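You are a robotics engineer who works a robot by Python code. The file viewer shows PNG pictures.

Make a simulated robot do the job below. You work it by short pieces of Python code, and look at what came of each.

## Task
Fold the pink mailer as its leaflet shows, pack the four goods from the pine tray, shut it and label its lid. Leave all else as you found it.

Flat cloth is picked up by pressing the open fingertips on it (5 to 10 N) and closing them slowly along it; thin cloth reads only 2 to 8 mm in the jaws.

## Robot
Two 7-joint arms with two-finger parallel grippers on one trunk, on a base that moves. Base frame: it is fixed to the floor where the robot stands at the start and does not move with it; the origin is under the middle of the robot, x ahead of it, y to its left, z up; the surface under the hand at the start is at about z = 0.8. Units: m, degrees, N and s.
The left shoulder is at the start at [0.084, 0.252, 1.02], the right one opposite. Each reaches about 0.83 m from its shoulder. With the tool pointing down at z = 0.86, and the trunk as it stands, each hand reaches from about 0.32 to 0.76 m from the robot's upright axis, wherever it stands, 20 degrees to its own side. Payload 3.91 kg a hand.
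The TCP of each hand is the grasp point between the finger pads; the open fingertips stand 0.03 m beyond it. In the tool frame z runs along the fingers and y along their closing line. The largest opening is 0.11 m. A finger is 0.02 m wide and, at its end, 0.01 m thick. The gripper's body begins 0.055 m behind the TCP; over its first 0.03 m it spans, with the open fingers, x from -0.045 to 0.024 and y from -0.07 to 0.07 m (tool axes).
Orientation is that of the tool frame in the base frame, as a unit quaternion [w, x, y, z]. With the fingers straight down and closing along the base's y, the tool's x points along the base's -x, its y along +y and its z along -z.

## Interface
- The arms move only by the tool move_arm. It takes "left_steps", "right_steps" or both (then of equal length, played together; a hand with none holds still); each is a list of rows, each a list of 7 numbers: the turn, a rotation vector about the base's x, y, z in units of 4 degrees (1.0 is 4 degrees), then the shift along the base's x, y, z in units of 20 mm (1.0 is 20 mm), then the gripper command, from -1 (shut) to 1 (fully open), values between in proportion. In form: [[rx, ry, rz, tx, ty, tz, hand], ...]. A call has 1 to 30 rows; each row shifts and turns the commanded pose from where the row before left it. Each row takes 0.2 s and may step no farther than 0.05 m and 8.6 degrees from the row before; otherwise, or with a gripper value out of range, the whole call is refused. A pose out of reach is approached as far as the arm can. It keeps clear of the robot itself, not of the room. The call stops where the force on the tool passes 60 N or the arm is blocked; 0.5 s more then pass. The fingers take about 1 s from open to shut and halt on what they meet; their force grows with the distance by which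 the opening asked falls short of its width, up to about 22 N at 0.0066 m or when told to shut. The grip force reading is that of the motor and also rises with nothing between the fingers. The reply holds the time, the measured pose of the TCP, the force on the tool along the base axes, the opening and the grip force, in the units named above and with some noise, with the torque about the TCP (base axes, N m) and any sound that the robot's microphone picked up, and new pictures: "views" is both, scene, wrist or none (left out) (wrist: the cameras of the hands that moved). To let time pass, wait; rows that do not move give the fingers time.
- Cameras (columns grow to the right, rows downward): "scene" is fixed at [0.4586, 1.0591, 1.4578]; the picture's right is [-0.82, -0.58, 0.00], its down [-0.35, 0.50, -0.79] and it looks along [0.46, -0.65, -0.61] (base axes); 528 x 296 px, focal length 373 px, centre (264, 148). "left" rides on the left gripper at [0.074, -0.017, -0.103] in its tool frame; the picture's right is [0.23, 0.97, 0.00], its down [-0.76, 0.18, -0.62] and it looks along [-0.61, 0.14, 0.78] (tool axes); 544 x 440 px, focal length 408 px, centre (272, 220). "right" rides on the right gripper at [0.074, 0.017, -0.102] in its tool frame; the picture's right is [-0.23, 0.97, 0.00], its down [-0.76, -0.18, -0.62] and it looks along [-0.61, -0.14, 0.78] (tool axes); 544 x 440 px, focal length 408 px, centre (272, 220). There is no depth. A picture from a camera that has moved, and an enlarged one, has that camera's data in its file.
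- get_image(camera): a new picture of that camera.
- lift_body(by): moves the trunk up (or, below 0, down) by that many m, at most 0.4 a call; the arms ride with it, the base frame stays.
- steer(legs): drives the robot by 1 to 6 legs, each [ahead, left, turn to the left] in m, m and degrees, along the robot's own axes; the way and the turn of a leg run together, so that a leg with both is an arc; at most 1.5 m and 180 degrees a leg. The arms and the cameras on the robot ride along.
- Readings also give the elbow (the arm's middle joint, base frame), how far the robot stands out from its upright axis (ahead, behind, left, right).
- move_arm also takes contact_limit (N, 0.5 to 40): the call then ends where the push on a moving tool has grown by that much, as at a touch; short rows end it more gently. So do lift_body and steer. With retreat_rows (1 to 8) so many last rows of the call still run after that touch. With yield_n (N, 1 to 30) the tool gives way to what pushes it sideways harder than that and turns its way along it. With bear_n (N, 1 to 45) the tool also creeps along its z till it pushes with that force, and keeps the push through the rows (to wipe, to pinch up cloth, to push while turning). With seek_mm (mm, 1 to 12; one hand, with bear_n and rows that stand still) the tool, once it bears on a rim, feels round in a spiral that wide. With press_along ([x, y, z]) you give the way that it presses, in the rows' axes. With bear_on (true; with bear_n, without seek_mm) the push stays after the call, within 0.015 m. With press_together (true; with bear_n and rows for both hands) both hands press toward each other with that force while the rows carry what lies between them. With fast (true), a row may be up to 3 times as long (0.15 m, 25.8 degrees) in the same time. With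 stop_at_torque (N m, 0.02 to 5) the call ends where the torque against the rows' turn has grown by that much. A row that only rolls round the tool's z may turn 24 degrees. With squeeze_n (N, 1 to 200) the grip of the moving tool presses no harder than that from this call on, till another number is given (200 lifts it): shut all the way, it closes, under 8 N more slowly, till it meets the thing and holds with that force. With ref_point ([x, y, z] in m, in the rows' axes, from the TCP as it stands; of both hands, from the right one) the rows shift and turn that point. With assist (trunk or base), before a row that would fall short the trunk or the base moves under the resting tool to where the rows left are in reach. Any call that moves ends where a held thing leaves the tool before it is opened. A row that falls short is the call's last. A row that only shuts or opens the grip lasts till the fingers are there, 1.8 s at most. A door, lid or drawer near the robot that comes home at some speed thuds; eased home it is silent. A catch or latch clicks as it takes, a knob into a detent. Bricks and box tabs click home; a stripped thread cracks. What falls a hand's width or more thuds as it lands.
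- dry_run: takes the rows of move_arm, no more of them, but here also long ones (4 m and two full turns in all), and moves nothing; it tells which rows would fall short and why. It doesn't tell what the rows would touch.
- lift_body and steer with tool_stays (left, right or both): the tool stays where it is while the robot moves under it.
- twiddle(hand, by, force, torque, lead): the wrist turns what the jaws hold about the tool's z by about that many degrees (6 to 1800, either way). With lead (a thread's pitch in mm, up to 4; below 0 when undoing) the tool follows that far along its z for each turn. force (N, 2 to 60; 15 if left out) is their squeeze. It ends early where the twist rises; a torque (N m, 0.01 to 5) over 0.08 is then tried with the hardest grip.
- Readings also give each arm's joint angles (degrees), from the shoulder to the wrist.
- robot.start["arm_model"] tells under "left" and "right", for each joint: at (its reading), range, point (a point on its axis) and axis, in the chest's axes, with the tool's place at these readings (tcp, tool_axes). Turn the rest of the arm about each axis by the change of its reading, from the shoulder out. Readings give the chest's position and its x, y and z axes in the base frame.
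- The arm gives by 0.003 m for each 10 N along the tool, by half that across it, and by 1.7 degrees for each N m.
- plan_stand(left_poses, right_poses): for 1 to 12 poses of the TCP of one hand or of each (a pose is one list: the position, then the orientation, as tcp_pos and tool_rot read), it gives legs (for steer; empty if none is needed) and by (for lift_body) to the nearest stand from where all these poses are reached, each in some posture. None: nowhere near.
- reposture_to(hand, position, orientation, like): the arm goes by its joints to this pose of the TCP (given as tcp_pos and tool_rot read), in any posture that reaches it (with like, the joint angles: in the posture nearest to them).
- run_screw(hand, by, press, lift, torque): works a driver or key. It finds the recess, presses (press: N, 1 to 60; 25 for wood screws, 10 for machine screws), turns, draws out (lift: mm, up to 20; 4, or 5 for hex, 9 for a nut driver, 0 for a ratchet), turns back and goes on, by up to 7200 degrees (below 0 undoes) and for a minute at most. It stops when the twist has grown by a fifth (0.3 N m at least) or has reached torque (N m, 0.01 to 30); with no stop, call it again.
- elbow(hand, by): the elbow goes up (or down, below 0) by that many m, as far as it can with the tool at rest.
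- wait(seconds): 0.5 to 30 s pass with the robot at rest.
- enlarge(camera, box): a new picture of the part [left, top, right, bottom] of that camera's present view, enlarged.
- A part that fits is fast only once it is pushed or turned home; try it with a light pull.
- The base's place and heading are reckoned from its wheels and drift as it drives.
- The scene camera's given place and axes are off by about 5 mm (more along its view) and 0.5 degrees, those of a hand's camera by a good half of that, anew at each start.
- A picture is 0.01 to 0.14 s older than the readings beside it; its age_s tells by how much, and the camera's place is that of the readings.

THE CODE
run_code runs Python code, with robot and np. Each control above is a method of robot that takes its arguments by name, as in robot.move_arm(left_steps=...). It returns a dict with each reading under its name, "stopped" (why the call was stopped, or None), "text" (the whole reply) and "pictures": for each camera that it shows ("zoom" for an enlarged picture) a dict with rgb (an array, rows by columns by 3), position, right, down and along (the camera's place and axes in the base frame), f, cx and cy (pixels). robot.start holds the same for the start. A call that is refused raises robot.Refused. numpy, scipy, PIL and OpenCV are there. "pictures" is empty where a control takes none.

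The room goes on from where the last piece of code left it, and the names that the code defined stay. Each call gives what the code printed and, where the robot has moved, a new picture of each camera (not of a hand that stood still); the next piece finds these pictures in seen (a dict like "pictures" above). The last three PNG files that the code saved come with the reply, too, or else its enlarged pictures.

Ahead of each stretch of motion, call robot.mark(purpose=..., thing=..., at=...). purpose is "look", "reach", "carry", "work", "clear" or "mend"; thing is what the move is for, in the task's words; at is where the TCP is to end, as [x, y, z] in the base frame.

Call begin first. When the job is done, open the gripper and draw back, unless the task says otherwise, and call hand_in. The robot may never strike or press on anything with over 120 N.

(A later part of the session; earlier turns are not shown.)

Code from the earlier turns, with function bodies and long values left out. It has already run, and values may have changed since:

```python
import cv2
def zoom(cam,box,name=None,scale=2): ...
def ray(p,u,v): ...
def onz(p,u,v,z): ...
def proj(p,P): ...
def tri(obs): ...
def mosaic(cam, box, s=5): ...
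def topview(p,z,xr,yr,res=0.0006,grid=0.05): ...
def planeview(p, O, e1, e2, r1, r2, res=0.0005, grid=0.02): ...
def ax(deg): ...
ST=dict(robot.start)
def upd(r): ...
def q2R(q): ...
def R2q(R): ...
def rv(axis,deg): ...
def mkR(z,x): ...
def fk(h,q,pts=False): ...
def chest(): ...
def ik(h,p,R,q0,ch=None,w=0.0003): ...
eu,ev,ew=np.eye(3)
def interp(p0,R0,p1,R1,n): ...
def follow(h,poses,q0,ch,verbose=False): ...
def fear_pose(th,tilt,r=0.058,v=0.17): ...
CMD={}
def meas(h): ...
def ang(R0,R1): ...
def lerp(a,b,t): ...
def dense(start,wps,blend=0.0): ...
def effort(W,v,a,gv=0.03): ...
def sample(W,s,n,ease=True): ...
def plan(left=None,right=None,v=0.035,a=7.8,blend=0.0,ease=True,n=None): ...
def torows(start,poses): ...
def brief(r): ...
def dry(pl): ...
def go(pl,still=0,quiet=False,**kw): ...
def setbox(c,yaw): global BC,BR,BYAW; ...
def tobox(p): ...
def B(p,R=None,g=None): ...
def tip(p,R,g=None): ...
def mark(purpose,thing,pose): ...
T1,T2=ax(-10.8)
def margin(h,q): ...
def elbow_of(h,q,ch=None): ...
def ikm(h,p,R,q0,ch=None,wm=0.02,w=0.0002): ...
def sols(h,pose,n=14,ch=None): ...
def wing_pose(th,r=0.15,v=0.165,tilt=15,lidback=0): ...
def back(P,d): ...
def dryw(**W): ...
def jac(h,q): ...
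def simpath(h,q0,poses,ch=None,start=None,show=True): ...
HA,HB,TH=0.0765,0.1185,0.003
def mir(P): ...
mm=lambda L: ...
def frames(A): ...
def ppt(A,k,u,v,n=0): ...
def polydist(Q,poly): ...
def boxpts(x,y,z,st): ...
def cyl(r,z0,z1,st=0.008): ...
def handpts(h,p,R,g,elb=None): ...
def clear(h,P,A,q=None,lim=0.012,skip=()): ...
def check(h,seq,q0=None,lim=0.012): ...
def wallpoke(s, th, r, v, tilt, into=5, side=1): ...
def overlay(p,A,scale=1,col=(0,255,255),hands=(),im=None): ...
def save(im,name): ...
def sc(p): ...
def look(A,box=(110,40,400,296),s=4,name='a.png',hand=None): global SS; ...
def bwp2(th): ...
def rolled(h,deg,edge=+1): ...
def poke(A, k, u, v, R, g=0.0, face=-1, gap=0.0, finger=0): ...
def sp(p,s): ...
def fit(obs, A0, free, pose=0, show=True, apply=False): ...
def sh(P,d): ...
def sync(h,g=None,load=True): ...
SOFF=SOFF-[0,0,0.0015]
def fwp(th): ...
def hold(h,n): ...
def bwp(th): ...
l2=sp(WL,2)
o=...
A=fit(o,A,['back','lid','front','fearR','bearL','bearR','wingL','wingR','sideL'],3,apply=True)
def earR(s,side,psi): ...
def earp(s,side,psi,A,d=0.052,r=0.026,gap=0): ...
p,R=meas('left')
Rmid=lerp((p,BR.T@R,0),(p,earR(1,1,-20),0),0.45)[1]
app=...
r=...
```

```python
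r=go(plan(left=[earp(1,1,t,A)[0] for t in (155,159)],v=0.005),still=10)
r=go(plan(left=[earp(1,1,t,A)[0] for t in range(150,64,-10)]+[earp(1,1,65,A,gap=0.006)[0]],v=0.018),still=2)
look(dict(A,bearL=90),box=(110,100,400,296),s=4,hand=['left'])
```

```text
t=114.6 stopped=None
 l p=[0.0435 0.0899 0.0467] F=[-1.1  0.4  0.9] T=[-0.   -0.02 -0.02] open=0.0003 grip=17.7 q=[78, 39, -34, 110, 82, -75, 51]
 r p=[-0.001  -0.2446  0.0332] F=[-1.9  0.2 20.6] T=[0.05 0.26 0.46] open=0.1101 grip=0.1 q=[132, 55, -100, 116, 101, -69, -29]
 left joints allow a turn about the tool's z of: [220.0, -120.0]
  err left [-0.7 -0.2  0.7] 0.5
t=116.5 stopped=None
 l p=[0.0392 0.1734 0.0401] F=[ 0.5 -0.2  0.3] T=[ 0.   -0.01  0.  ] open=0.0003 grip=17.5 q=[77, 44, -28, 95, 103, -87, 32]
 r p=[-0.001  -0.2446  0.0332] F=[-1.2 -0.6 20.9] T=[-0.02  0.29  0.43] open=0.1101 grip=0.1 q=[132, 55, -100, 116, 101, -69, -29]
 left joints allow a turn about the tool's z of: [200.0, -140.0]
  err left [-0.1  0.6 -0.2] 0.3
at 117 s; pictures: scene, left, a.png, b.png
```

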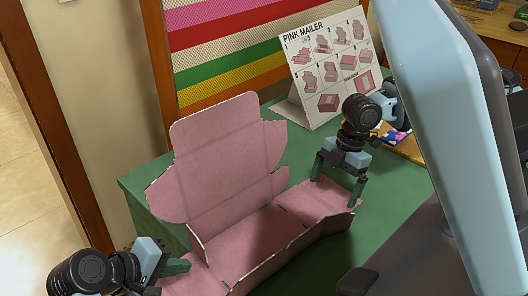

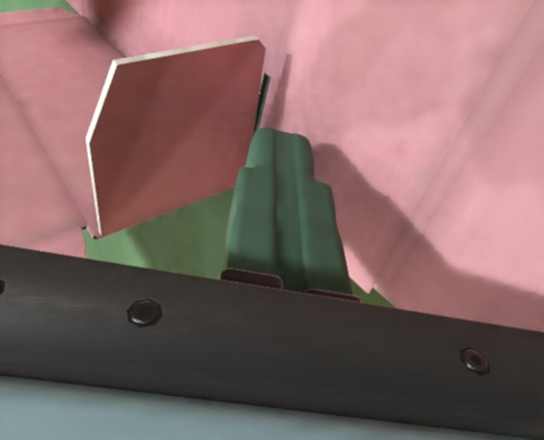

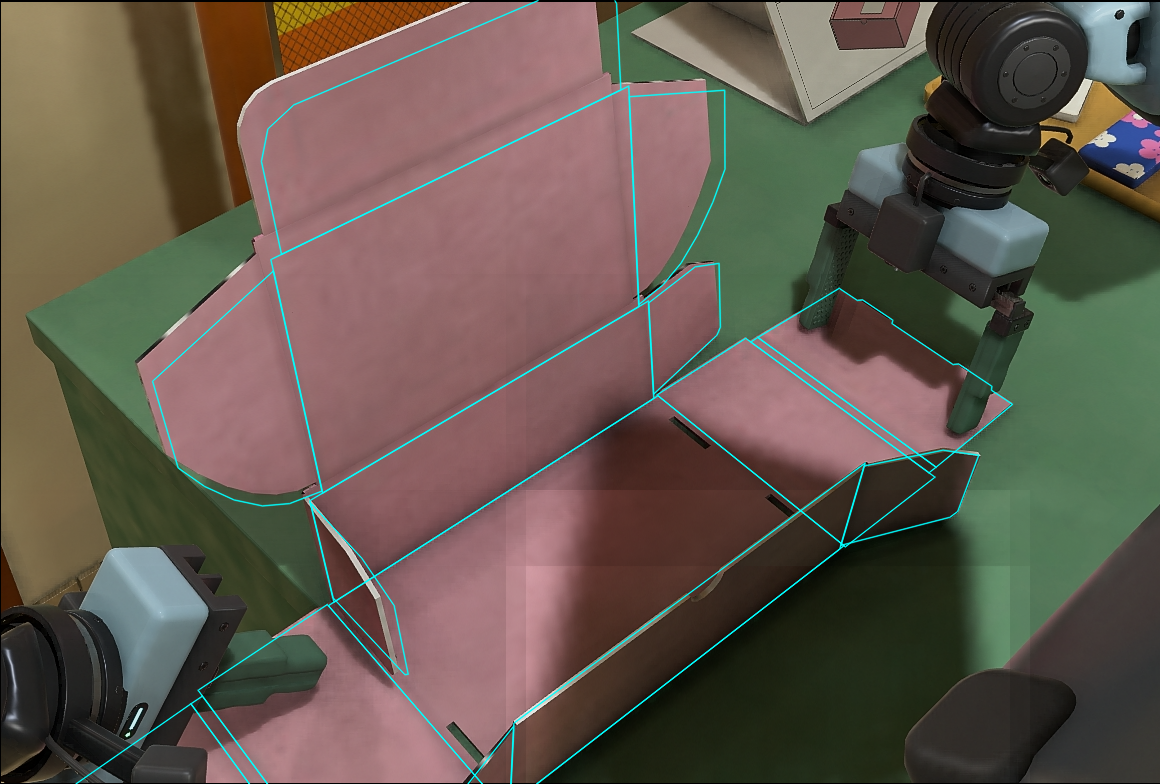

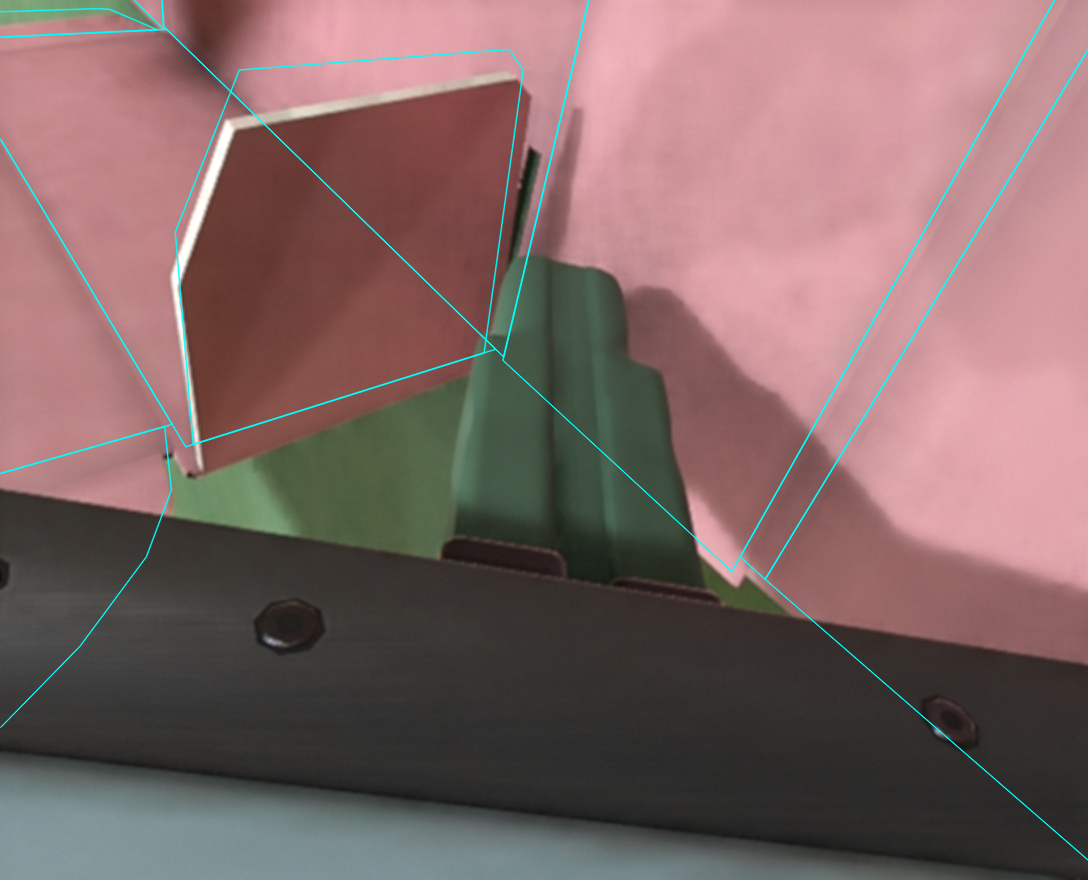

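```python
l2=sp(WL,2)
o=[(SS,'front',-153.5,115,515,722,0),(SS,'front',-153.5,-115,863,463,0),(SS,'base',-25,112,451,724),(SS,'base',56,-112,674,418),(SS,'base',25,-112,708,446),(SS,'base',-25,-112,770,495),(SS,'innerR',-71,-277,1012,404),
(SS,'lid',301.5,107.5,253,238),(SS,'lid',301.5,-107.5,609,73),(SS,'back',152.5,115,303,496),(SS,'bearL',135,187,378,596,0),(SS,'bearL',84,187,395,672,0),
(l2,'bearL',135,187,230,125,0),(l2,'bearL',148,162,175,277,0),(l2,'bearL',84,187,513,75,0),(l2,'base',25,112,535,150),(l2,'sideL',77.5,195.5,738,585)]
A=fit(o,dict(A,bearL=88),['back','lid','front','bearL'],3,apply=True)
app=[tip([-0.02,0.215,0.045],earR(1,1,60),0),tip([-0.10,0.218,0.04],earR(-1,1,-20),0),tip([-0.128,0.19,0.033],earR(-1,1,-20),0),earp(-1,1,-22,A,gap=0.002)[0]]
check('left',[(P,A) for P in app]+[earp(-1,1,t,A) for t in(-10,10,30,50,70,90,110,130,145,162)])
dryw(left=app+[earp(-1,1,t,A)[0] for t in(-10,30,70,110,160)])
```

```text
{'back': 81.6, 'front': 83.6, 'fearR': -22.2, 'fearL': -14.2, 'sideL': -1.9, 'lid': -0.6, 'bearL': 85.6, 'bearR': -11.2, 'wingL': 2.7, 'wingR': 2.9} pose(u,v,yaw,w) [ 0.7  1.3 -0.1] res [-4.  3.  0.  1. -3.  2. -3. -0. -2.  1. -3.  1. -1. -1. -3.  7. -3.  3.  1.  2. -3.  5. -1.  2.  1. -2. -2.  3. -4. -1. -5. -1. -8. -4.]
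[-0.02   0.239  0.063] [68, 56, -19, 103, 113, -89, 30]  
[-0.106  0.242  0.058] [23, 71, 14, 126, 117, -67, 28]  
[-0.134  0.214  0.051] [16, 68, 19, 133, 112, -65, 33]  
[-0.118  0.181  0.044] [32, 73, -2, 134, 110, -56, 37]  f+/fearL 6, f-/fearL 6
[-0.105  0.187  0.044] [38, 71, -7, 130, 111, -59, 36]  f+/fearL -1, f-/fearL -1
[-0.082  0.191  0.042] [48, 67, -13, 124, 111, -66, 35]  f+/fearL 0, f-/fearL -1
[-0.063  0.189  0.04 ] [56, 62, -18, 120, 110, -71, 35]  f+/fearL 1, f-/fearL -1
[-0.047  0.178  0.04 ] [62, 58, -23, 116, 108, -75, 36]  f+/fearL 3, f+/sideL 12, f-/fearL -1
[-0.036  0.163  0.04 ] [68, 54, -27, 113, 106, -79, 39]  f+/fearL 4, f+/sideL 12, f-/fearL -1
[-0.026  0.145  0.044] [72, 50, -30, 111, 104, -82, 41]  f+/fearL 5, f-/fearL -1
[-0.023  0.127  0.048] [76, 47, -33, 110, 104, -84, 43]  f+/fearL 4, f-/fearL -1
[-0.029  0.11   0.048] [78, 45, -35, 110, 103, -86, 46]  f+/fearL 3, f-/fearL -1
[-0.037  0.099  0.047] [79, 43, -36, 111, 103, -87, 48]  f+/fearL 1, f-/fearL -1
[-0.049  0.089  0.048] [79, 43, -37, 112, 103, -87, 50]  f+/fearL -0, f-/fearL -1
every row is in reach
at 117 s; pictures: scene
```

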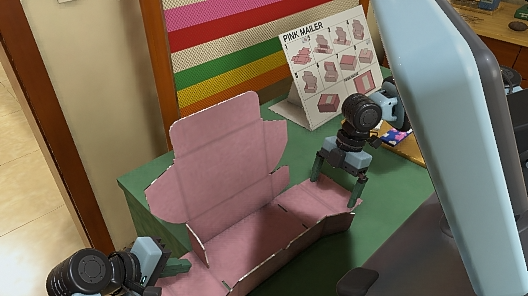

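```python
mark('reach','left front ear of the pink mailer',app[-1])
go(plan(left=app,blend=0.02,v=0.03),quiet=True)
mark('work','left front ear of the pink mailer',earp(-1,1,165,A)[0])
r=go(plan(left=[earp(-1,1,t,A)[0] for t in range(-10,151,10)],v=0.014),still=1)
if np.linalg.norm(r['left_force'])<6:
    r=go(plan(left=[earp(-1,1,t,A)[0] for t in (158,164)],v=0.006),still=10)
    look(dict(A,fearL=164),box=(110,100,400,296),s=3,name='c.png')
    r=go(plan(left=[earp(-1,1,t,A)[0] for t in range(155,69,-10)]+[earp(-1,1,70,A,gap=0.008)[0]],v=0.018),still=2)
look(dict(A,fearL=90),box=(110,100,400,296),s=4,hand=['left'])
```

```text
t=122.1 stopped=None
 l p=[-0.0393  0.0978  0.0462] F=[-0.3  1.2 -0.2] T=[ 0.   -0.01 -0.02] open=0.0003 grip=17.7 q=[77, 42, -34, 111, 102, -89, 48]
 r p=[-0.0011 -0.246   0.0332] F=[-1.8 -0.7 20.4] T=[-0.01  0.29  0.17] open=0.1101 grip=0.0 q=[132, 55, -100, 116, 101, -69, -28]
 left joints allow a turn about the tool's z of: [220.0, -130.0]
  err left [ 1.6  1.4 -1. ] 0.5
t=124.8 stopped=None
 l p=[-0.0512  0.0897  0.0489] F=[0.8 0.1 0.2] T=[-0.01 -0.01  0.  ] open=0.0003 grip=17.7 q=[77, 41, -35, 113, 102, -90, 50]
 r p=[-0.0011 -0.246   0.0332] F=[-1.6 -1.1 21. ] T=[-0.02  0.26  0.17] open=0.1101 grip=0.1 q=[132, 55, -100, 116, 101, -69, -28]
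 left joints allow a turn about the tool's z of: [220.0, -120.0]
  err left [0.1 1.9 1.1] 0.4
t=126.7 stopped=None
 l p=[-0.0387  0.1708  0.0393] F=[ 0.7 -0.3 -0.2] T=[ 0.01  0.   -0.02] open=0.0003 grip=18.2 q=[65, 53, -22, 113, 106, -81, 38]
 r p=[-0.0011 -0.246   0.0332] F=[-1.7 -0.  20.2] T=[-0.04  0.27  0.15] open=0.1101 grip=0.1 q=[132, 55, -100, 116, 101, -69, -28]
 left joints allow a turn about the tool's z of: [210.0, -140.0]
  err left [-0.4  0.3 -1.1] 0.5
at 127 s; pictures: scene, left, c.png, a.png, b.png
```

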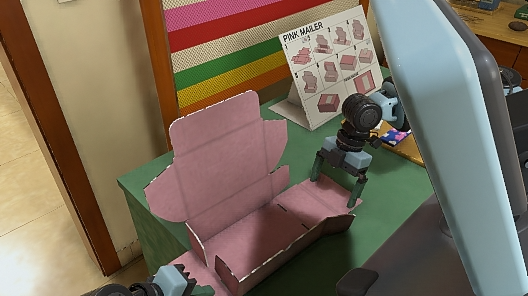

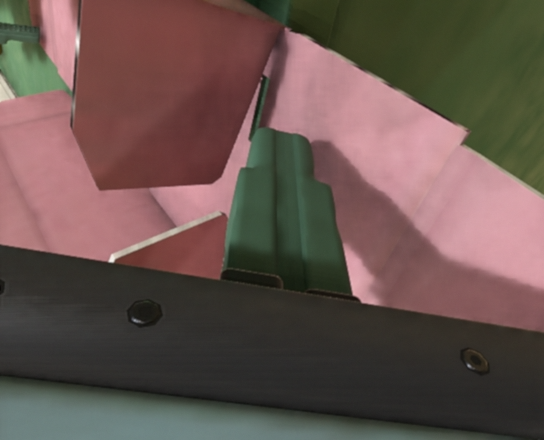

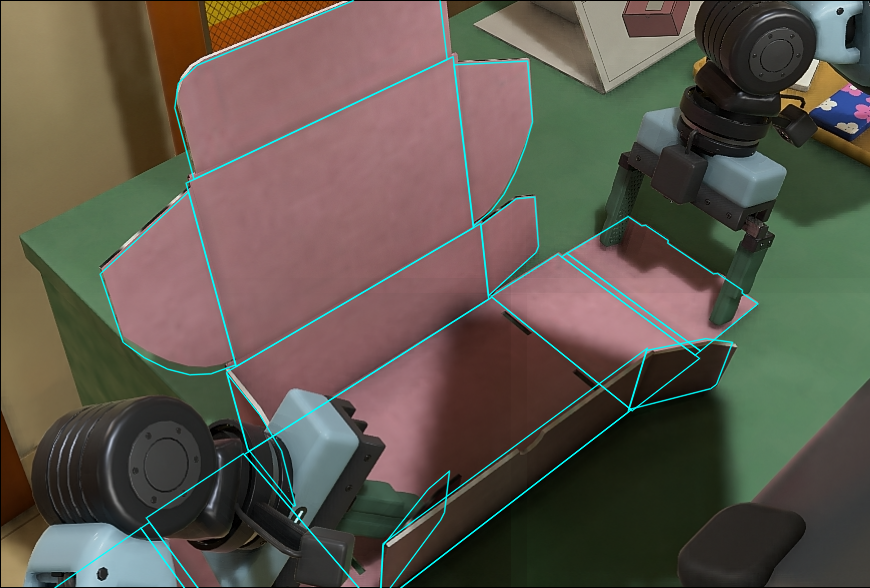

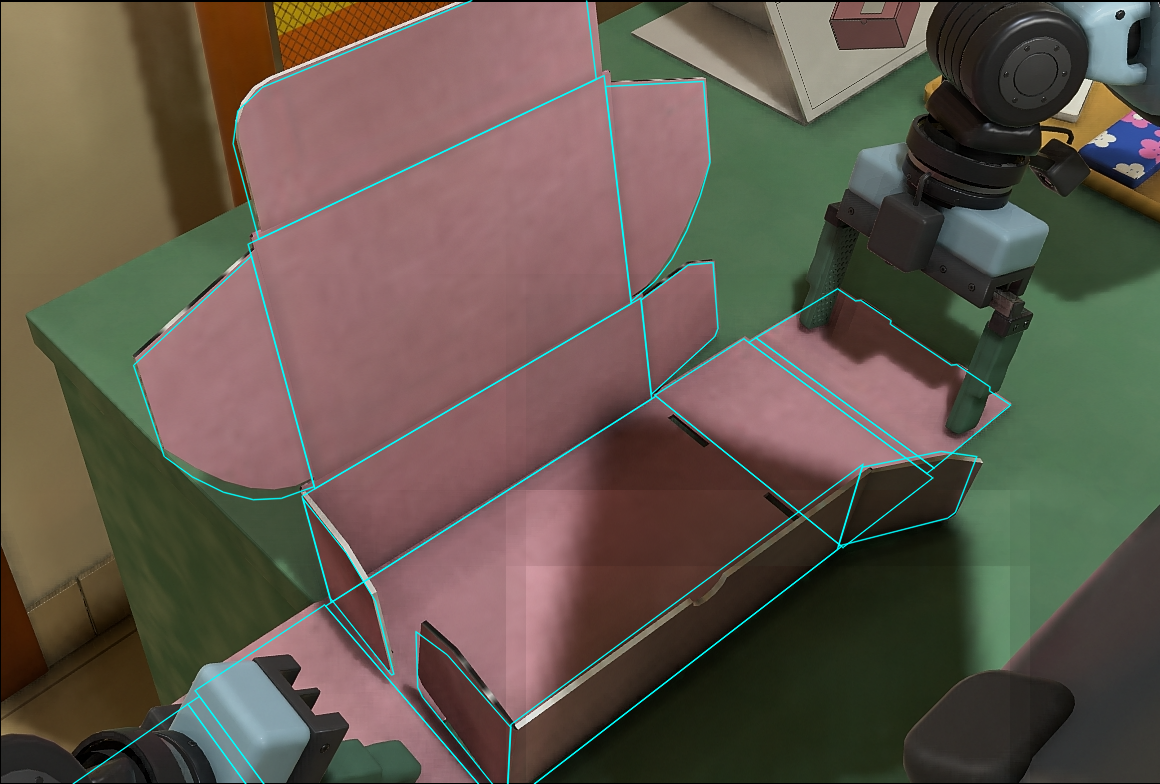

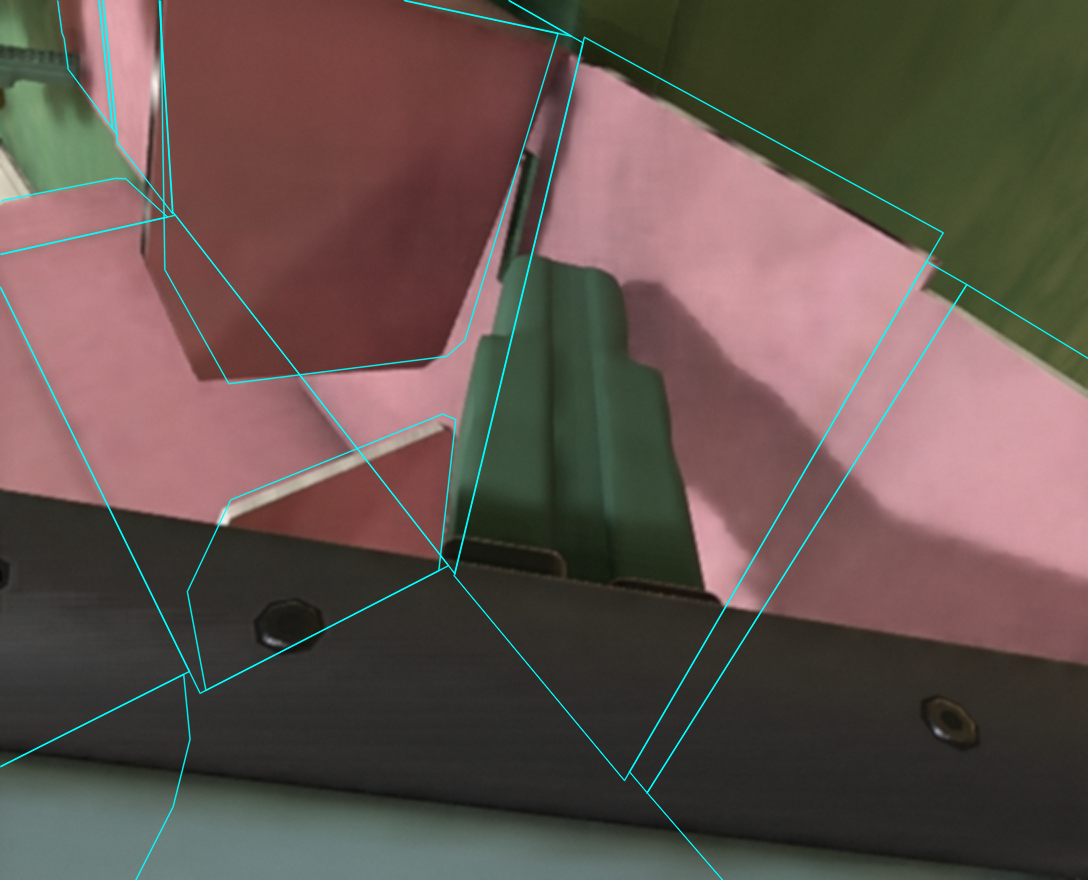

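```python
A.update(fearL=94,front=82.5)
setbox(BC+BR@np.array([0,-0.001,0]),BYAW)
LH=mkR([0,-np.sin(np.radians(14)),-np.cos(np.radians(14))],ev)
p,R=meas('left');Rb=BR.T@R
lseq=[tip([-0.02,0.165,0.10],lerp((p,Rb,0),(p,LH,0),0.45)[1],0.03),tip([-0.004,0.075,0.108],lerp((p,Rb,0),(p,LH,0),0.95)[1],0.08),tip([-0.004,0.052,0.05],LH,0.08),tip([-0.004,0.045,0.008],LH,0.08)]
check('left',[(P,A) for P in lseq])
p,R=meas('right');Rb=BR.T@R;Re=earR(1,-1,-20)
rseq=[(p+[0,0,0.02],R,0.10),tip([0.06,-0.225,0.04],lerp((p,Rb,0),(p,Re,0),0.5)[1],0.02),tip([0.125,-0.21,0.036],lerp((p,Rb,0),(p,Re,0),0.95)[1],0),tip([0.127,-0.18,0.032],Re,0),earp(1,-1,-20,A,gap=0.002)[0]]
check('right',[(P,A) for P in rseq]+[earp(1,-1,t,A) for t in(-10,30,70,110,145,162)])
pl=plan(left=lseq,right=rseq,blend=0.025,v=0.03);dry(pl)
```

```text
[-0.016  0.182  0.124] [91, 45, -30, 104, 105, -107, 11]  
[-0.003  0.083  0.137] [104, 28, -44, 106, 89, -115, -17]  
[-0.004  0.059  0.079] [99, 27, -49, 108, 81, -110, -22]  
[-0.004  0.052  0.037] [95, 28, -52, 109, 76, -106, -23]  f+/base 3, f+/TABLE 6, f-/base 3, f-/TABLE 6
[-0.001 -0.245  0.053] [134, 55, -99, 116, 103, -71, -28]  
[ 0.065 -0.242  0.064] [130, 49, -97, 91, 126, -72, -11]  
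[ 0.128 -0.233  0.055] [123, 45, -96, 74, 143, -67, 10]  
[ 0.13  -0.204  0.05 ] [123, 42, -97, 75, 143, -63, 15]  
[ 0.115 -0.183  0.043] [123, 43, -97, 80, 142, -58, 18]  f+/bearR 4, f-/bearR 5
[ 0.103 -0.189  0.043] [123, 45, -98, 84, 141, -56, 19]  f+/bearR -1, f-/bearR -1
[ 0.063 -0.189  0.041] [124, 51, -100, 97, 138, -48, 23]  f+/bearR -1, f-/bearR 2, f-/sideR 11
[ 0.034 -0.163  0.041] [129, 52, -105, 108, 129, -37, 35]  f+/bearR -1, f-/bearR 4, f-/sideR 11
[ 0.022 -0.126  0.049] [138, 47, -114, 114, 115, -26, 54]  f+/bearR -1, f-/bearR 4
[ 0.037 -0.098  0.048] [145, 38, -124, 114, 103, -17, 73]  f+/bearR -1, f-/bearR 1
[ 0.048 -0.088  0.048] [148, 34, -127, 112, 98, -14, 80]  f+/bearR -1, f-/bearR -0
dry 17 rows (every 1): every row is in reach
at 127 s; pictures: scene
```

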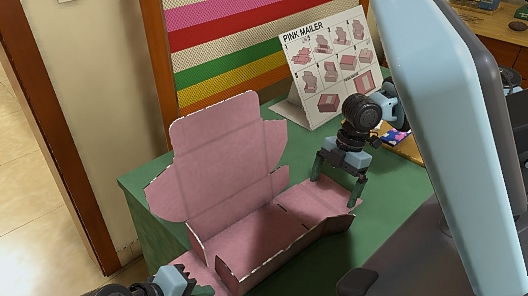

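```python
mark('reach','right back ear of the pink mailer',rseq[-1])
r=go(pl,still=1)
r=go({'left':[CMD['left']]*5},bear_n=20,press_along=[0,0,-1],bear_on=True)
look(A,box=(110,40,400,296),s=4,hand=['left','right'])
```

```text
t=131.3 stopped=None
 l p=[-0.0021  0.0534  0.0378] F=[ 0.  -0.1 -0.9] T=[ 0.02 -0.05 -0.02] open=0.0790 grip=0.0 q=[106, 33, -66, 108, 84, -95, -22]
 r p=[ 0.1133 -0.1874  0.0394] F=[-0.3 -1.6  0.1] T=[-0.02  0.01  0.02] open=0.0000 grip=17.4 q=[121, 43, -96, 80, 141, -58, 18]
 left joints allow a turn about the tool's z of: [150.0, -190.0] | right joints allow a turn about the tool's z of: [160.0, -200.0]
  err left [2.1 0.7 0.7] 0.3
  err right [-2.6 -3.7 -3.9] 0.2
t=132.4 stopped=None
 l p=[-0.0017  0.0519  0.0334] F=[-1.9  1.6 20.2] T=[ 0.09  0.13 -0.02] open=0.0787 grip=0.1 q=[105, 33, -66, 108, 84, -94, -23]
 r p=[ 0.1131 -0.1869  0.0385] F=[-0.5 -0.1 -0.7] T=[-0.01 -0.02  0.02] open=0.0000 grip=17.1 q=[121, 43, -96, 80, 141, -58, 18]
 left joints allow a turn about the tool's z of: [150.0, -200.0]
  err left [ 2.2 -0.9 -3.7] 0.4
at 132 s; pictures: scene, right, left, a.png, b.png, c.png
```

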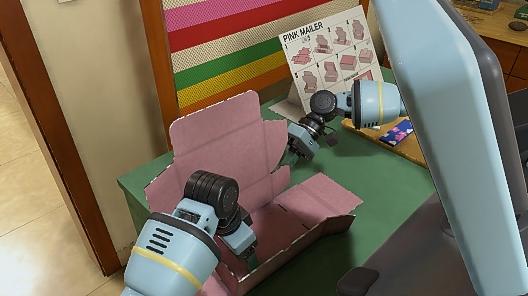

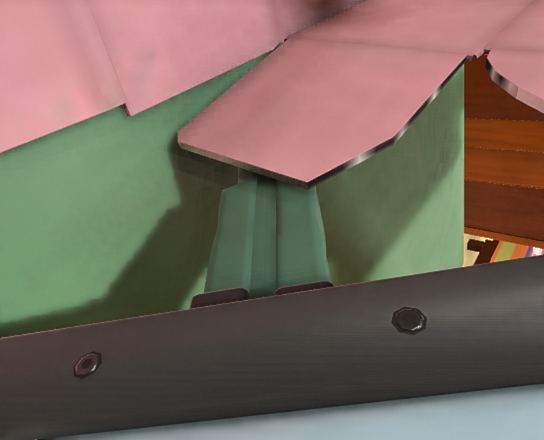

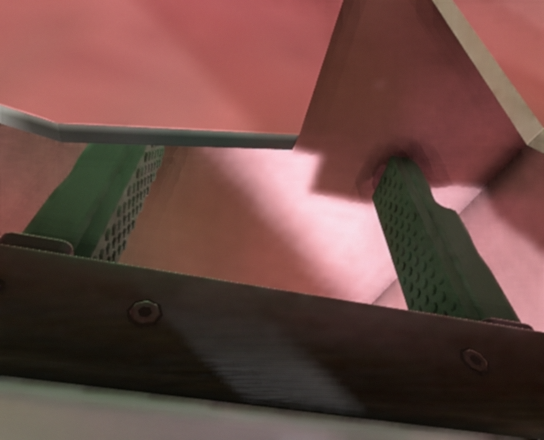

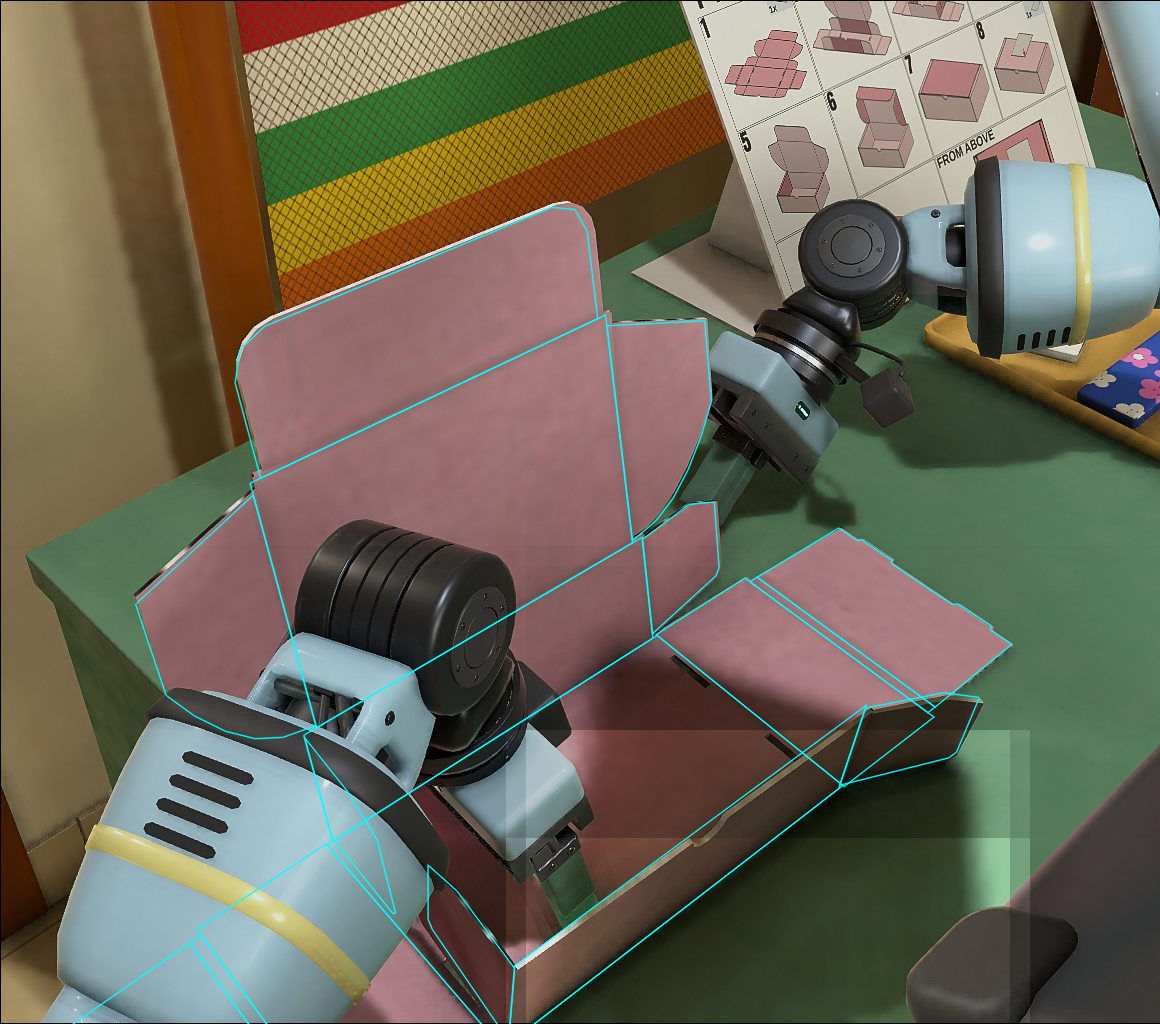

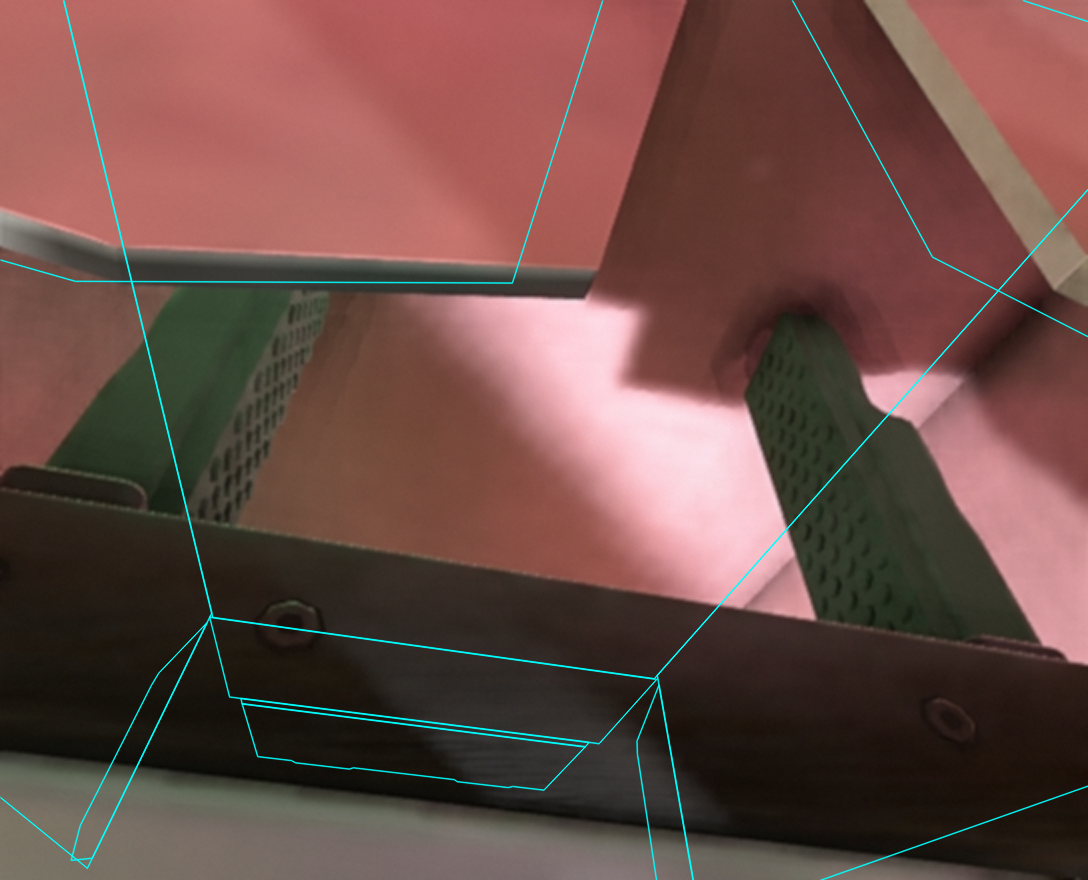

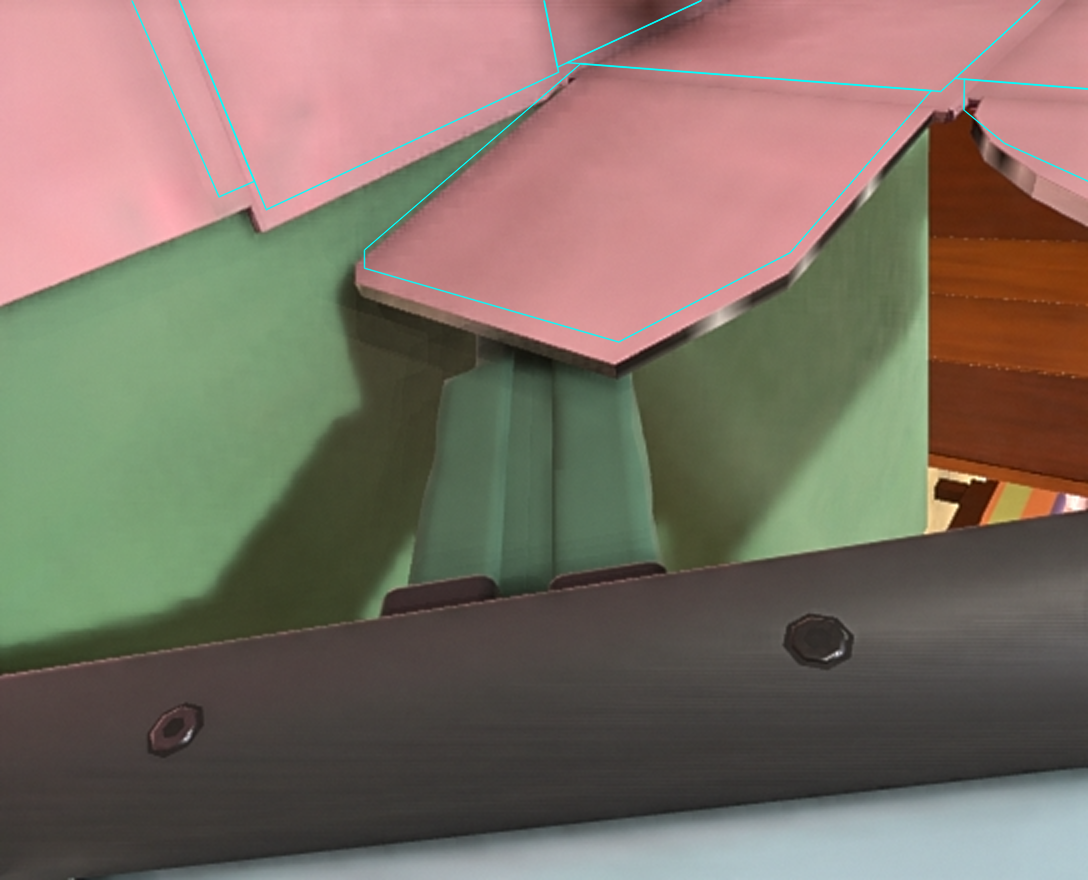

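```python
def drawhand(im,p,h,scale=1,col=(255,255,0),st=None):
    st=st or ST;pos,R=np.array(st[h+'_tcp_pos']),q2R(st[h+'_tool_rot']);g=st[h+'_opening']
    def bx(x,y,z):
        C=np.array([[a,b,c] for a in x for b in y for c in z]);uv=proj(p,C@R.T+pos)*scale-0.5
        for i in range(8):
            for j in (1,2,4):
                if not i&j: cv2.line(im,tuple((uv[i]*16).round().astype(int).tolist()),tuple((uv[i|j]*16).round().astype(int).tolist()),col,1,cv2.LINE_AA,4)
    bx((-0.01,0.01),(g/2,g/2+0.01),(-0.03,0.03));bx((-0.01,0.01),(-g/2-0.01,-g/2),(-0.03,0.03));bx((-0.024,0.024),(-0.07,0.07),(-0.055,-0.1))
    return im
Z=sc(mosaic('scene',[210,110,340,290],6));im=Z['rgb'].copy()
for h in('left','right'): drawhand(im,Z,h)
save(im,'a.png')
r2=sp(WR,2)
fit([(r2,'bearR',135,-187,617,367),(r2,'bearR',84,-187,358,285),(r2,'bearR',148,-162,790,273),(r2,'sideR',77.5,-195.5,260,231),(r2,'back',152.5,-115,935,113),(r2,'back',78,-115,572,80)],A,['back','bearR'],3)
```

```text
{'back': 81.9, 'front': 82.5, 'fearR': -22.2, 'fearL': 94.0, 'sideL': -1.9, 'lid': -0.6, 'bearL': 85.6, 'bearR': -12.1, 'wingL': 2.7, 'wingR': 2.9} pose(u,v,yaw,w) [ 7.2 -0.3 -1.4] res [-6. -2.  0.  2. -6.  2.  7. -1.  2. -2. -1.  0.]
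at 132 s; pictures: a.png
```

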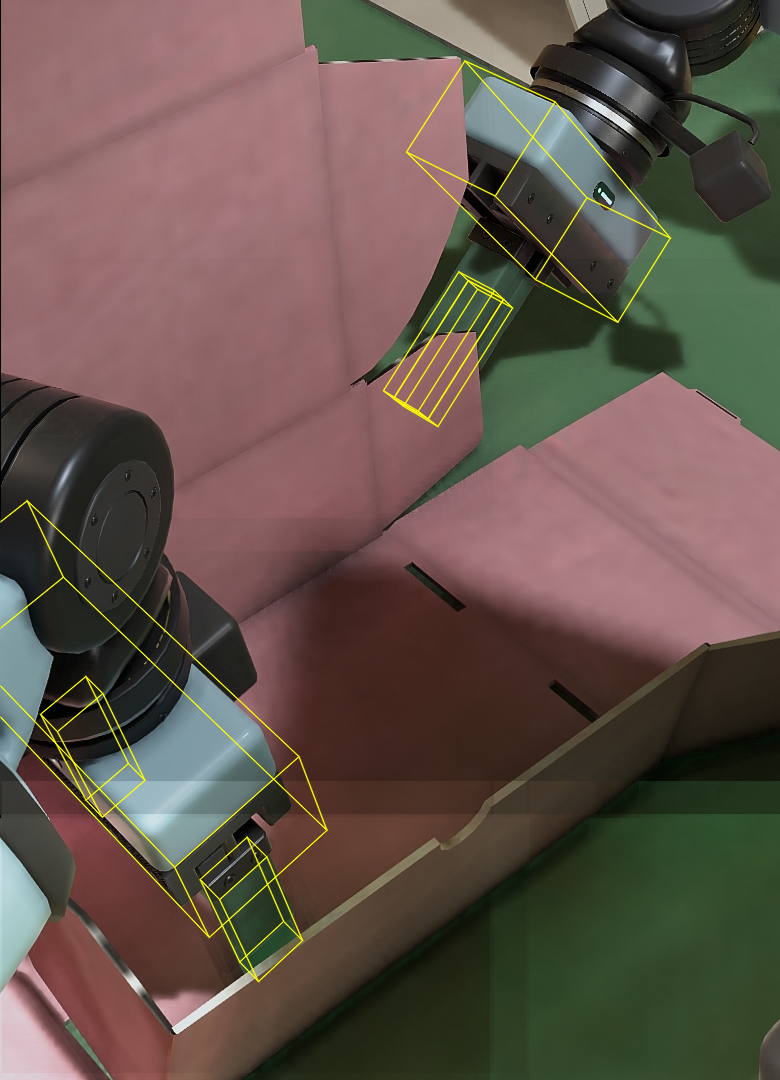

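```python
d=BR@np.array([0.0025,0,0]);setbox(BC+d,BYAW);SOFF=SOFF+d
sync('right')
mark('work','right back ear of the pink mailer',earp(1,-1,161,A)[0])
r=go(plan(right=[earp(1,-1,t,A)[0] for t in range(-10,151,10)],v=0.014),still=1)
assert np.linalg.norm(r['right_force'])<6
r=go(plan(right=[earp(1,-1,t,A)[0] for t in (156,161)],v=0.006),still=10)
r=go(plan(right=[earp(1,-1,t,A)[0] for t in range(150,69,-10)]+[earp(1,-1,70,A,gap=0.008)[0]],v=0.018),still=1)
A['bearR']=90
app=[tip([-0.02,-0.213,0.045],earR(1,-1,60),0),tip([-0.11,-0.214,0.04],earR(-1,-1,-20),0),tip([-0.138,-0.185,0.033],earR(-1,-1,-20),0),earp(-1,-1,-30,A,gap=0.002)[0]]
check('right',[(P,A) for P in app]+[earp(-1,-1,t,A) for t in(-10,30,70,110,145,162)])
dryw(right=app+[earp(-1,-1,t,A)[0] for t in(-10,30,70,110,160)])
look(A,box=(110,100,400,296),s=4,hand=['right'])
```

```text
t=136.4 stopped=None
 l p=[-0.0042  0.0519  0.0334] F=[-1.   0.9 19.9] T=[ 0.1   0.14 -0.03] open=0.0787 grip=0.1 q=[105, 33, -66, 108, 84, -94, -22]
 r p=[ 0.041  -0.0948  0.0484] F=[-0.6 -0.8  0.6] T=[0.01 0.   0.02] open=0.0000 grip=16.9 q=[145, 37, -123, 112, 103, -17, 72]
 right joints allow a turn about the tool's z of: [150.0, -250.0]
  err right [1.3 0.  0.8] 0.5
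t=138.9 stopped=None
 l p=[-0.0041  0.0519  0.0334] F=[-1.   1.9 19.9] T=[ 0.11  0.15 -0.02] open=0.0787 grip=0.1 q=[105, 33, -66, 108, 84, -94, -22]
 r p=[ 0.0494 -0.0881  0.0478] F=[ 0.   0.2 -0.3] T=[-0.01  0.05 -0.02] open=0.0000 grip=16.9 q=[145, 36, -123, 111, 97, -17, 80]
 right joints allow a turn about the tool's z of: [150.0, -250.0]
  err right [ 1.8 -0.2 -0. ] 0.1
t=140.7 stopped=None
 l p=[-0.0041  0.0519  0.0334] F=[-1.5  1.4 19.9] T=[0.08 0.12 0.01] open=0.0787 grip=0.1 q=[105, 33, -66, 108, 84, -94, -22]
 r p=[ 0.0383 -0.1693  0.0409] F=[-0.3 -0.4  1. ] T=[ 0.03  0.01 -0.01] open=0.0000 grip=17.4 q=[126, 53, -102, 106, 128, -40, 35]
 right joints allow a turn about the tool's z of: [160.0, -220.0]
  err right [1.5 1.3 0.3] 0.2
[-0.02  -0.237  0.063] [129, 68, -102, 118, 130, -45, 32]  
[-0.116 -0.238  0.058] [133, 83, -111, 139, 112, -32, 45] ERR 0.027 
[-0.144 -0.209  0.051] [145, 75, -128, 139, 115, -24, 43] ERR 0.061 
[-0.125 -0.176  0.044] [150, 63, -134, 139, 96, -13, 66] ERR 0.043 f+/fearR 3, f-/fearR 3
[-0.105 -0.188  0.043] [157, 64, -142, 143, 82, -12, 81]  f+/fearR -1, f-/fearR -1
[-0.064 -0.189  0.04 ] [147, 63, -129, 131, 119, -20, 44]  f+/fearR -1, f-/fearR 2, f-/sideR 11
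[-0.036 -0.163  0.04 ] [142, 55, -122, 123, 128, -26, 39]  f+/fearR -1, f-/fearR 4, f-/sideR 11
[-0.023 -0.127  0.048] [141, 47, -118, 116, 133, -31, 40]  f+/fearR -1, f-/fearR 4
[-0.038 -0.099  0.048] [141, 41, -117, 115, 135, -33, 42]  f+/fearR -1, f-/fearR 1
[-0.05  -0.089  0.048] [141, 39, -117, 116, 135, -33, 43]  f+/fearR -1, f-/fearR -0
right hand would fall short: row 3, 4 (row 3: joint 4 at its end (1 is at the shoulder); short by 0.041 m and 0.0 degrees; another posture of the arm reaches the last pose; with assist the robot looks for a place from which the rows are in reach)
at 141 s; pictures: scene, right, a.png, b.png
```

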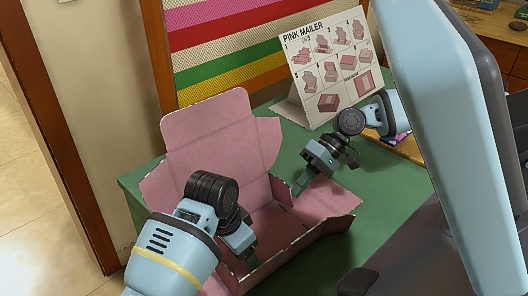

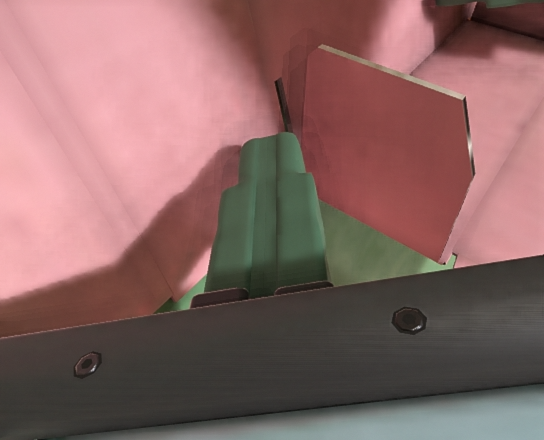

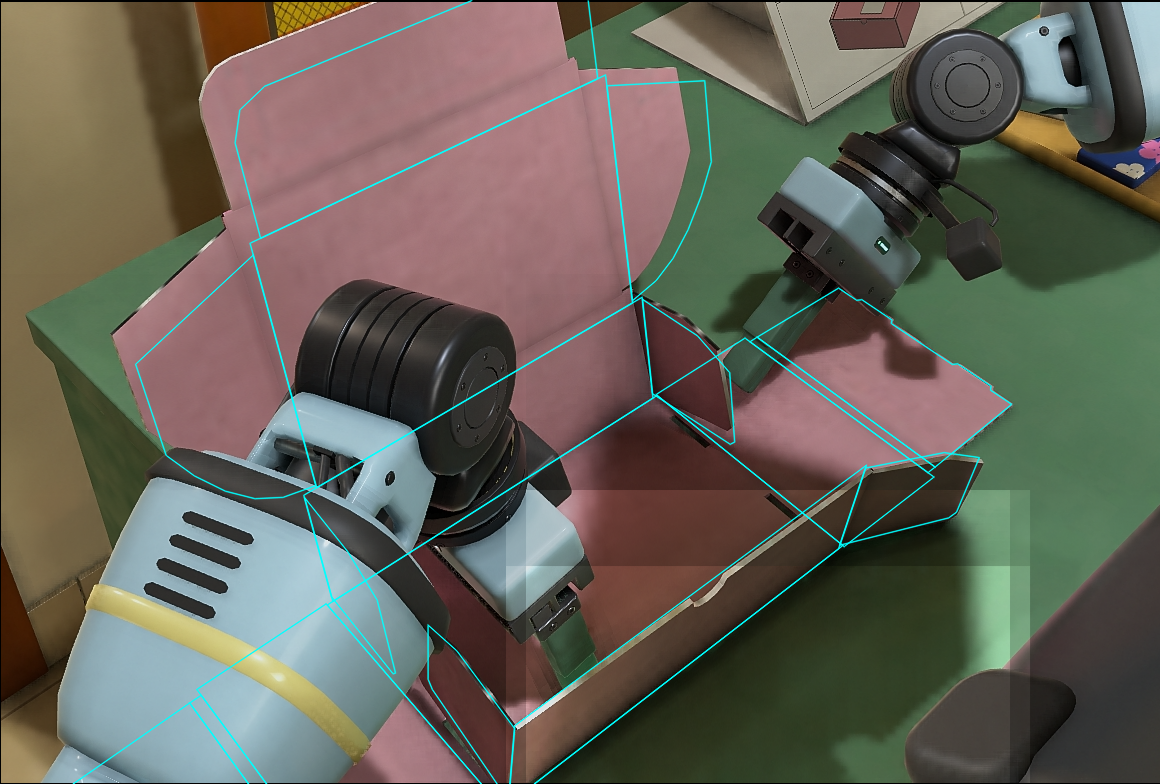

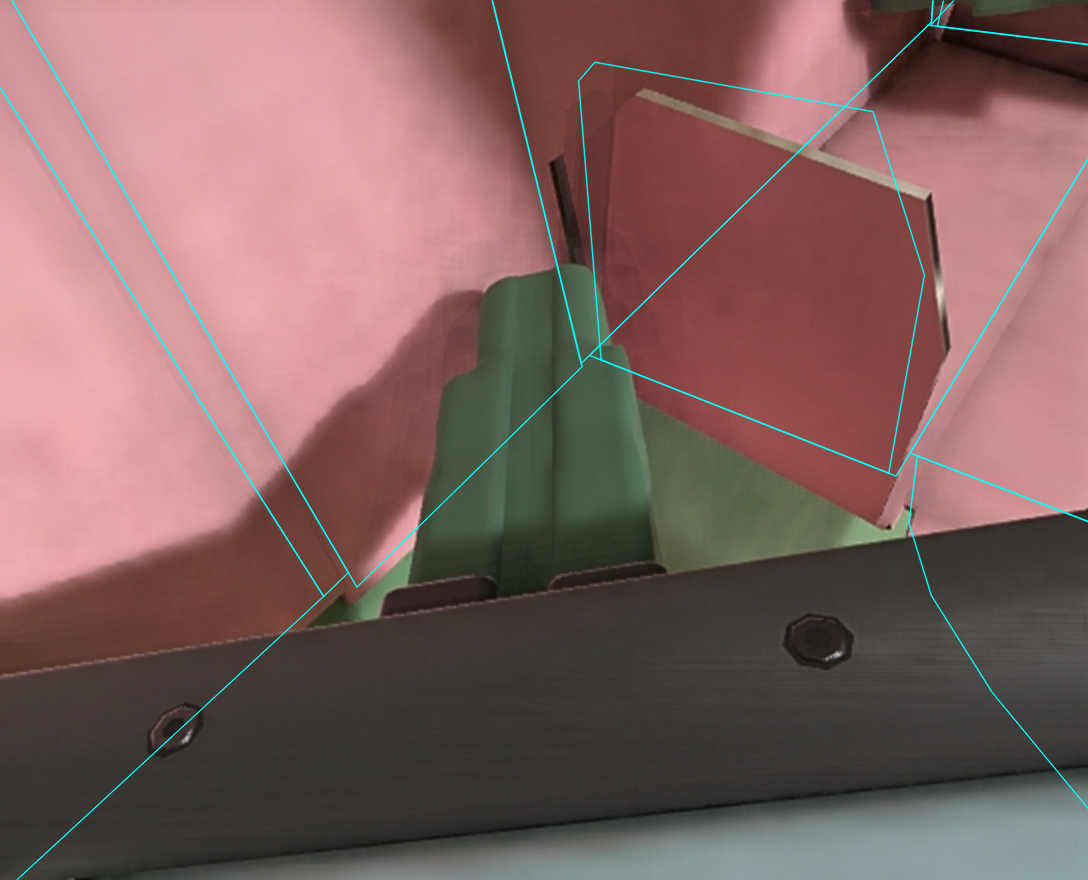

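```python
r2=sp(WR,2)
o=[(SS,'lid',301.5,107.5,221,213),(SS,'lid',301.5,-107.5,574,59),(SS,'wingL',272,174.5,113,333),(SS,'wingR',272,-174.5,676,69),(SS,'back',152.5,-115,632,293),(SS,'bearR',135,-187,721,352,0),(SS,'bearR',84,-187,732,430,0),
(SS,'base',56,-112,674,418),(SS,'base',-25,-112,770,495),(SS,'innerR',-71,-277,1012,404),(SS,'innerR',71,-277,839,289),(SS,'front',-153.5,115,515,727,0),(SS,'front',-153.5,-115,868,468,0),(SS,'fearR',-135,-187,982,461,0),
(r2,'bearR',135,-187,930,196,0),(r2,'bearR',148,-162,947,352,0),(r2,'bearR',84,-187,640,92,0),(r2,'bearR',151,-115,888,524,0),(r2,'base',25,-112,556,160),(r2,'sideR',77.5,-195.5,350,601)]
A=fit(o,A,['back','lid','front','bearR','fearR'],3)
RN=mkR([0.22,0.15,-1],-eu)
def earTop(th,gap=0):
    P=ppt(dict(A,back=th),'bearR',0.148,-0.160)
    return tip(P+[0.003,0,0.0025+gap],RN,0)
nud=[tip([0.04,-0.147,0.06],lerp((p,earR(1,-1,70),0),(p,RN,0),0.5)[1],0),tip([0.05,-0.14,0.098],RN,0),earTop(A['back'],0.012),earTop(A['back'],0.0)]
check('right',[(P,A) for P in nud]+[(earTop(t),dict(A,back=t)) for t in(82,87,92)])
def earR(s,side,psi):
    if s>0: return mkR([np.interp(psi,[-20,40,100,160],[-0.12,-0.05,0.12,0.35]),-side,np.interp(psi,[40,160],[-0.75,-0.95])],-eu)
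    return mkR([np.interp(psi,[-20,40,100,160],[0.16,0.08,-0.08,-0.28]),-side*np.interp(psi,[-20,90,160],[0.25,0.5,0.55]),-1],-eu)
app=[earTop(92,0.02),tip([-0.06,-0.14,0.105],RN,0),tip([-0.128,-0.152,0.098],earR(-1,-1,-20),0),tip([-0.13,-0.153,0.05],earR(-1,-1,-20),0),earp(-1,-1,-30,A,gap=0.005)[0]]
check('right',[(P,A) for P in app]+[earp(-1,-1,t,A) for t in(-10,30,70,110,145,162)])
dryw(right=nud+app+[earp(-1,-1,t,A)[0] for t in(-10,30,70,110,160)])
```

```text
{'back': 73.2, 'front': 79.5, 'fearR': -21.6, 'fearL': 94.0, 'sideL': -1.9, 'lid': -0.2, 'bearL': 85.6, 'bearR': 90.5, 'wingL': 2.7, 'wingR': 2.9} pose(u,v,yaw,w) [ 3.  -1.1 -0.8] res [  0.   4.  -1.   1.  -1.   1.   0.  -1.   1.  -4.  -5.  -2.  -2.  -5.  -1.  -4.  -3.  -2.   1.  -1.   3.  -3.  -1.  -1.   2.   1.  -1.   1.  -6.
  -1.  -4.  -1.   4.  -0. -17.  -6.  -2.  -1.   5.  -2.]
[ 0.036 -0.162  0.086] [147, 44, -113, 111, 110, -48, 62]  
[ 0.044 -0.144  0.127] [158, 29, -116, 106, 107, -64, 74]  
[ 0.051 -0.119  0.126] [157, 25, -115, 102, 107, -63, 74]  f+/bearR 11, f-/bearR 11
[ 0.051 -0.119  0.114] [156, 25, -116, 103, 106, -62, 75]  f+/bearR -1, f-/bearR -1
[ 0.039 -0.119  0.11 ] [157, 25, -116, 106, 105, -61, 78]  f+/bearR -0, f-/bearR -0
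[ 0.032 -0.119  0.107] [157, 25, -116, 107, 105, -61, 79]  f+/bearR -0, f-/bearR -0
[ 0.026 -0.119  0.103] [157, 26, -117, 109, 104, -60, 80]  f+/bearR 0, f-/bearR 0
[ 0.026 -0.119  0.123] [159, 26, -116, 108, 107, -62, 79]  f-/bearR 12
[-0.066 -0.144  0.134] [167, 32, -115, 128, 106, -61, 91]  
[-0.133 -0.159  0.127] [169, 39, -114, 140, 106, -57, 98]  
[-0.135 -0.16   0.079] [164, 37, -120, 143, 94, -52, 105]  f-/fearR 11
[-0.127 -0.155  0.05 ] [160, 35, -123, 142, 87, -50, 108]  f+/fearR 9, f-/fearR 4
[-0.106 -0.17   0.054] [160, 39, -124, 139, 91, -50, 99]  f+/fearR -1, f-/fearR -1
[-0.065 -0.179  0.053] [157, 44, -124, 131, 99, -48, 82]  f+/fearR -1, f-/fearR 3
[-0.035 -0.155  0.052] [151, 42, -120, 121, 110, -47, 71]  f+/fearR -1, f-/fearR 7
[-0.023 -0.12   0.059] [146, 37, -115, 113, 119, -50, 63]  f+/fearR -1, f-/fearR 7
[-0.038 -0.093  0.056] [143, 33, -112, 110, 124, -51, 61]  f+/fearR -1, f-/fearR 2
[-0.05  -0.083  0.053] [142, 32, -112, 110, 126, -51, 61]  f+/fearR -1, f-/fearR 0
every row is in reach
at 141 s; pictures: scene
```

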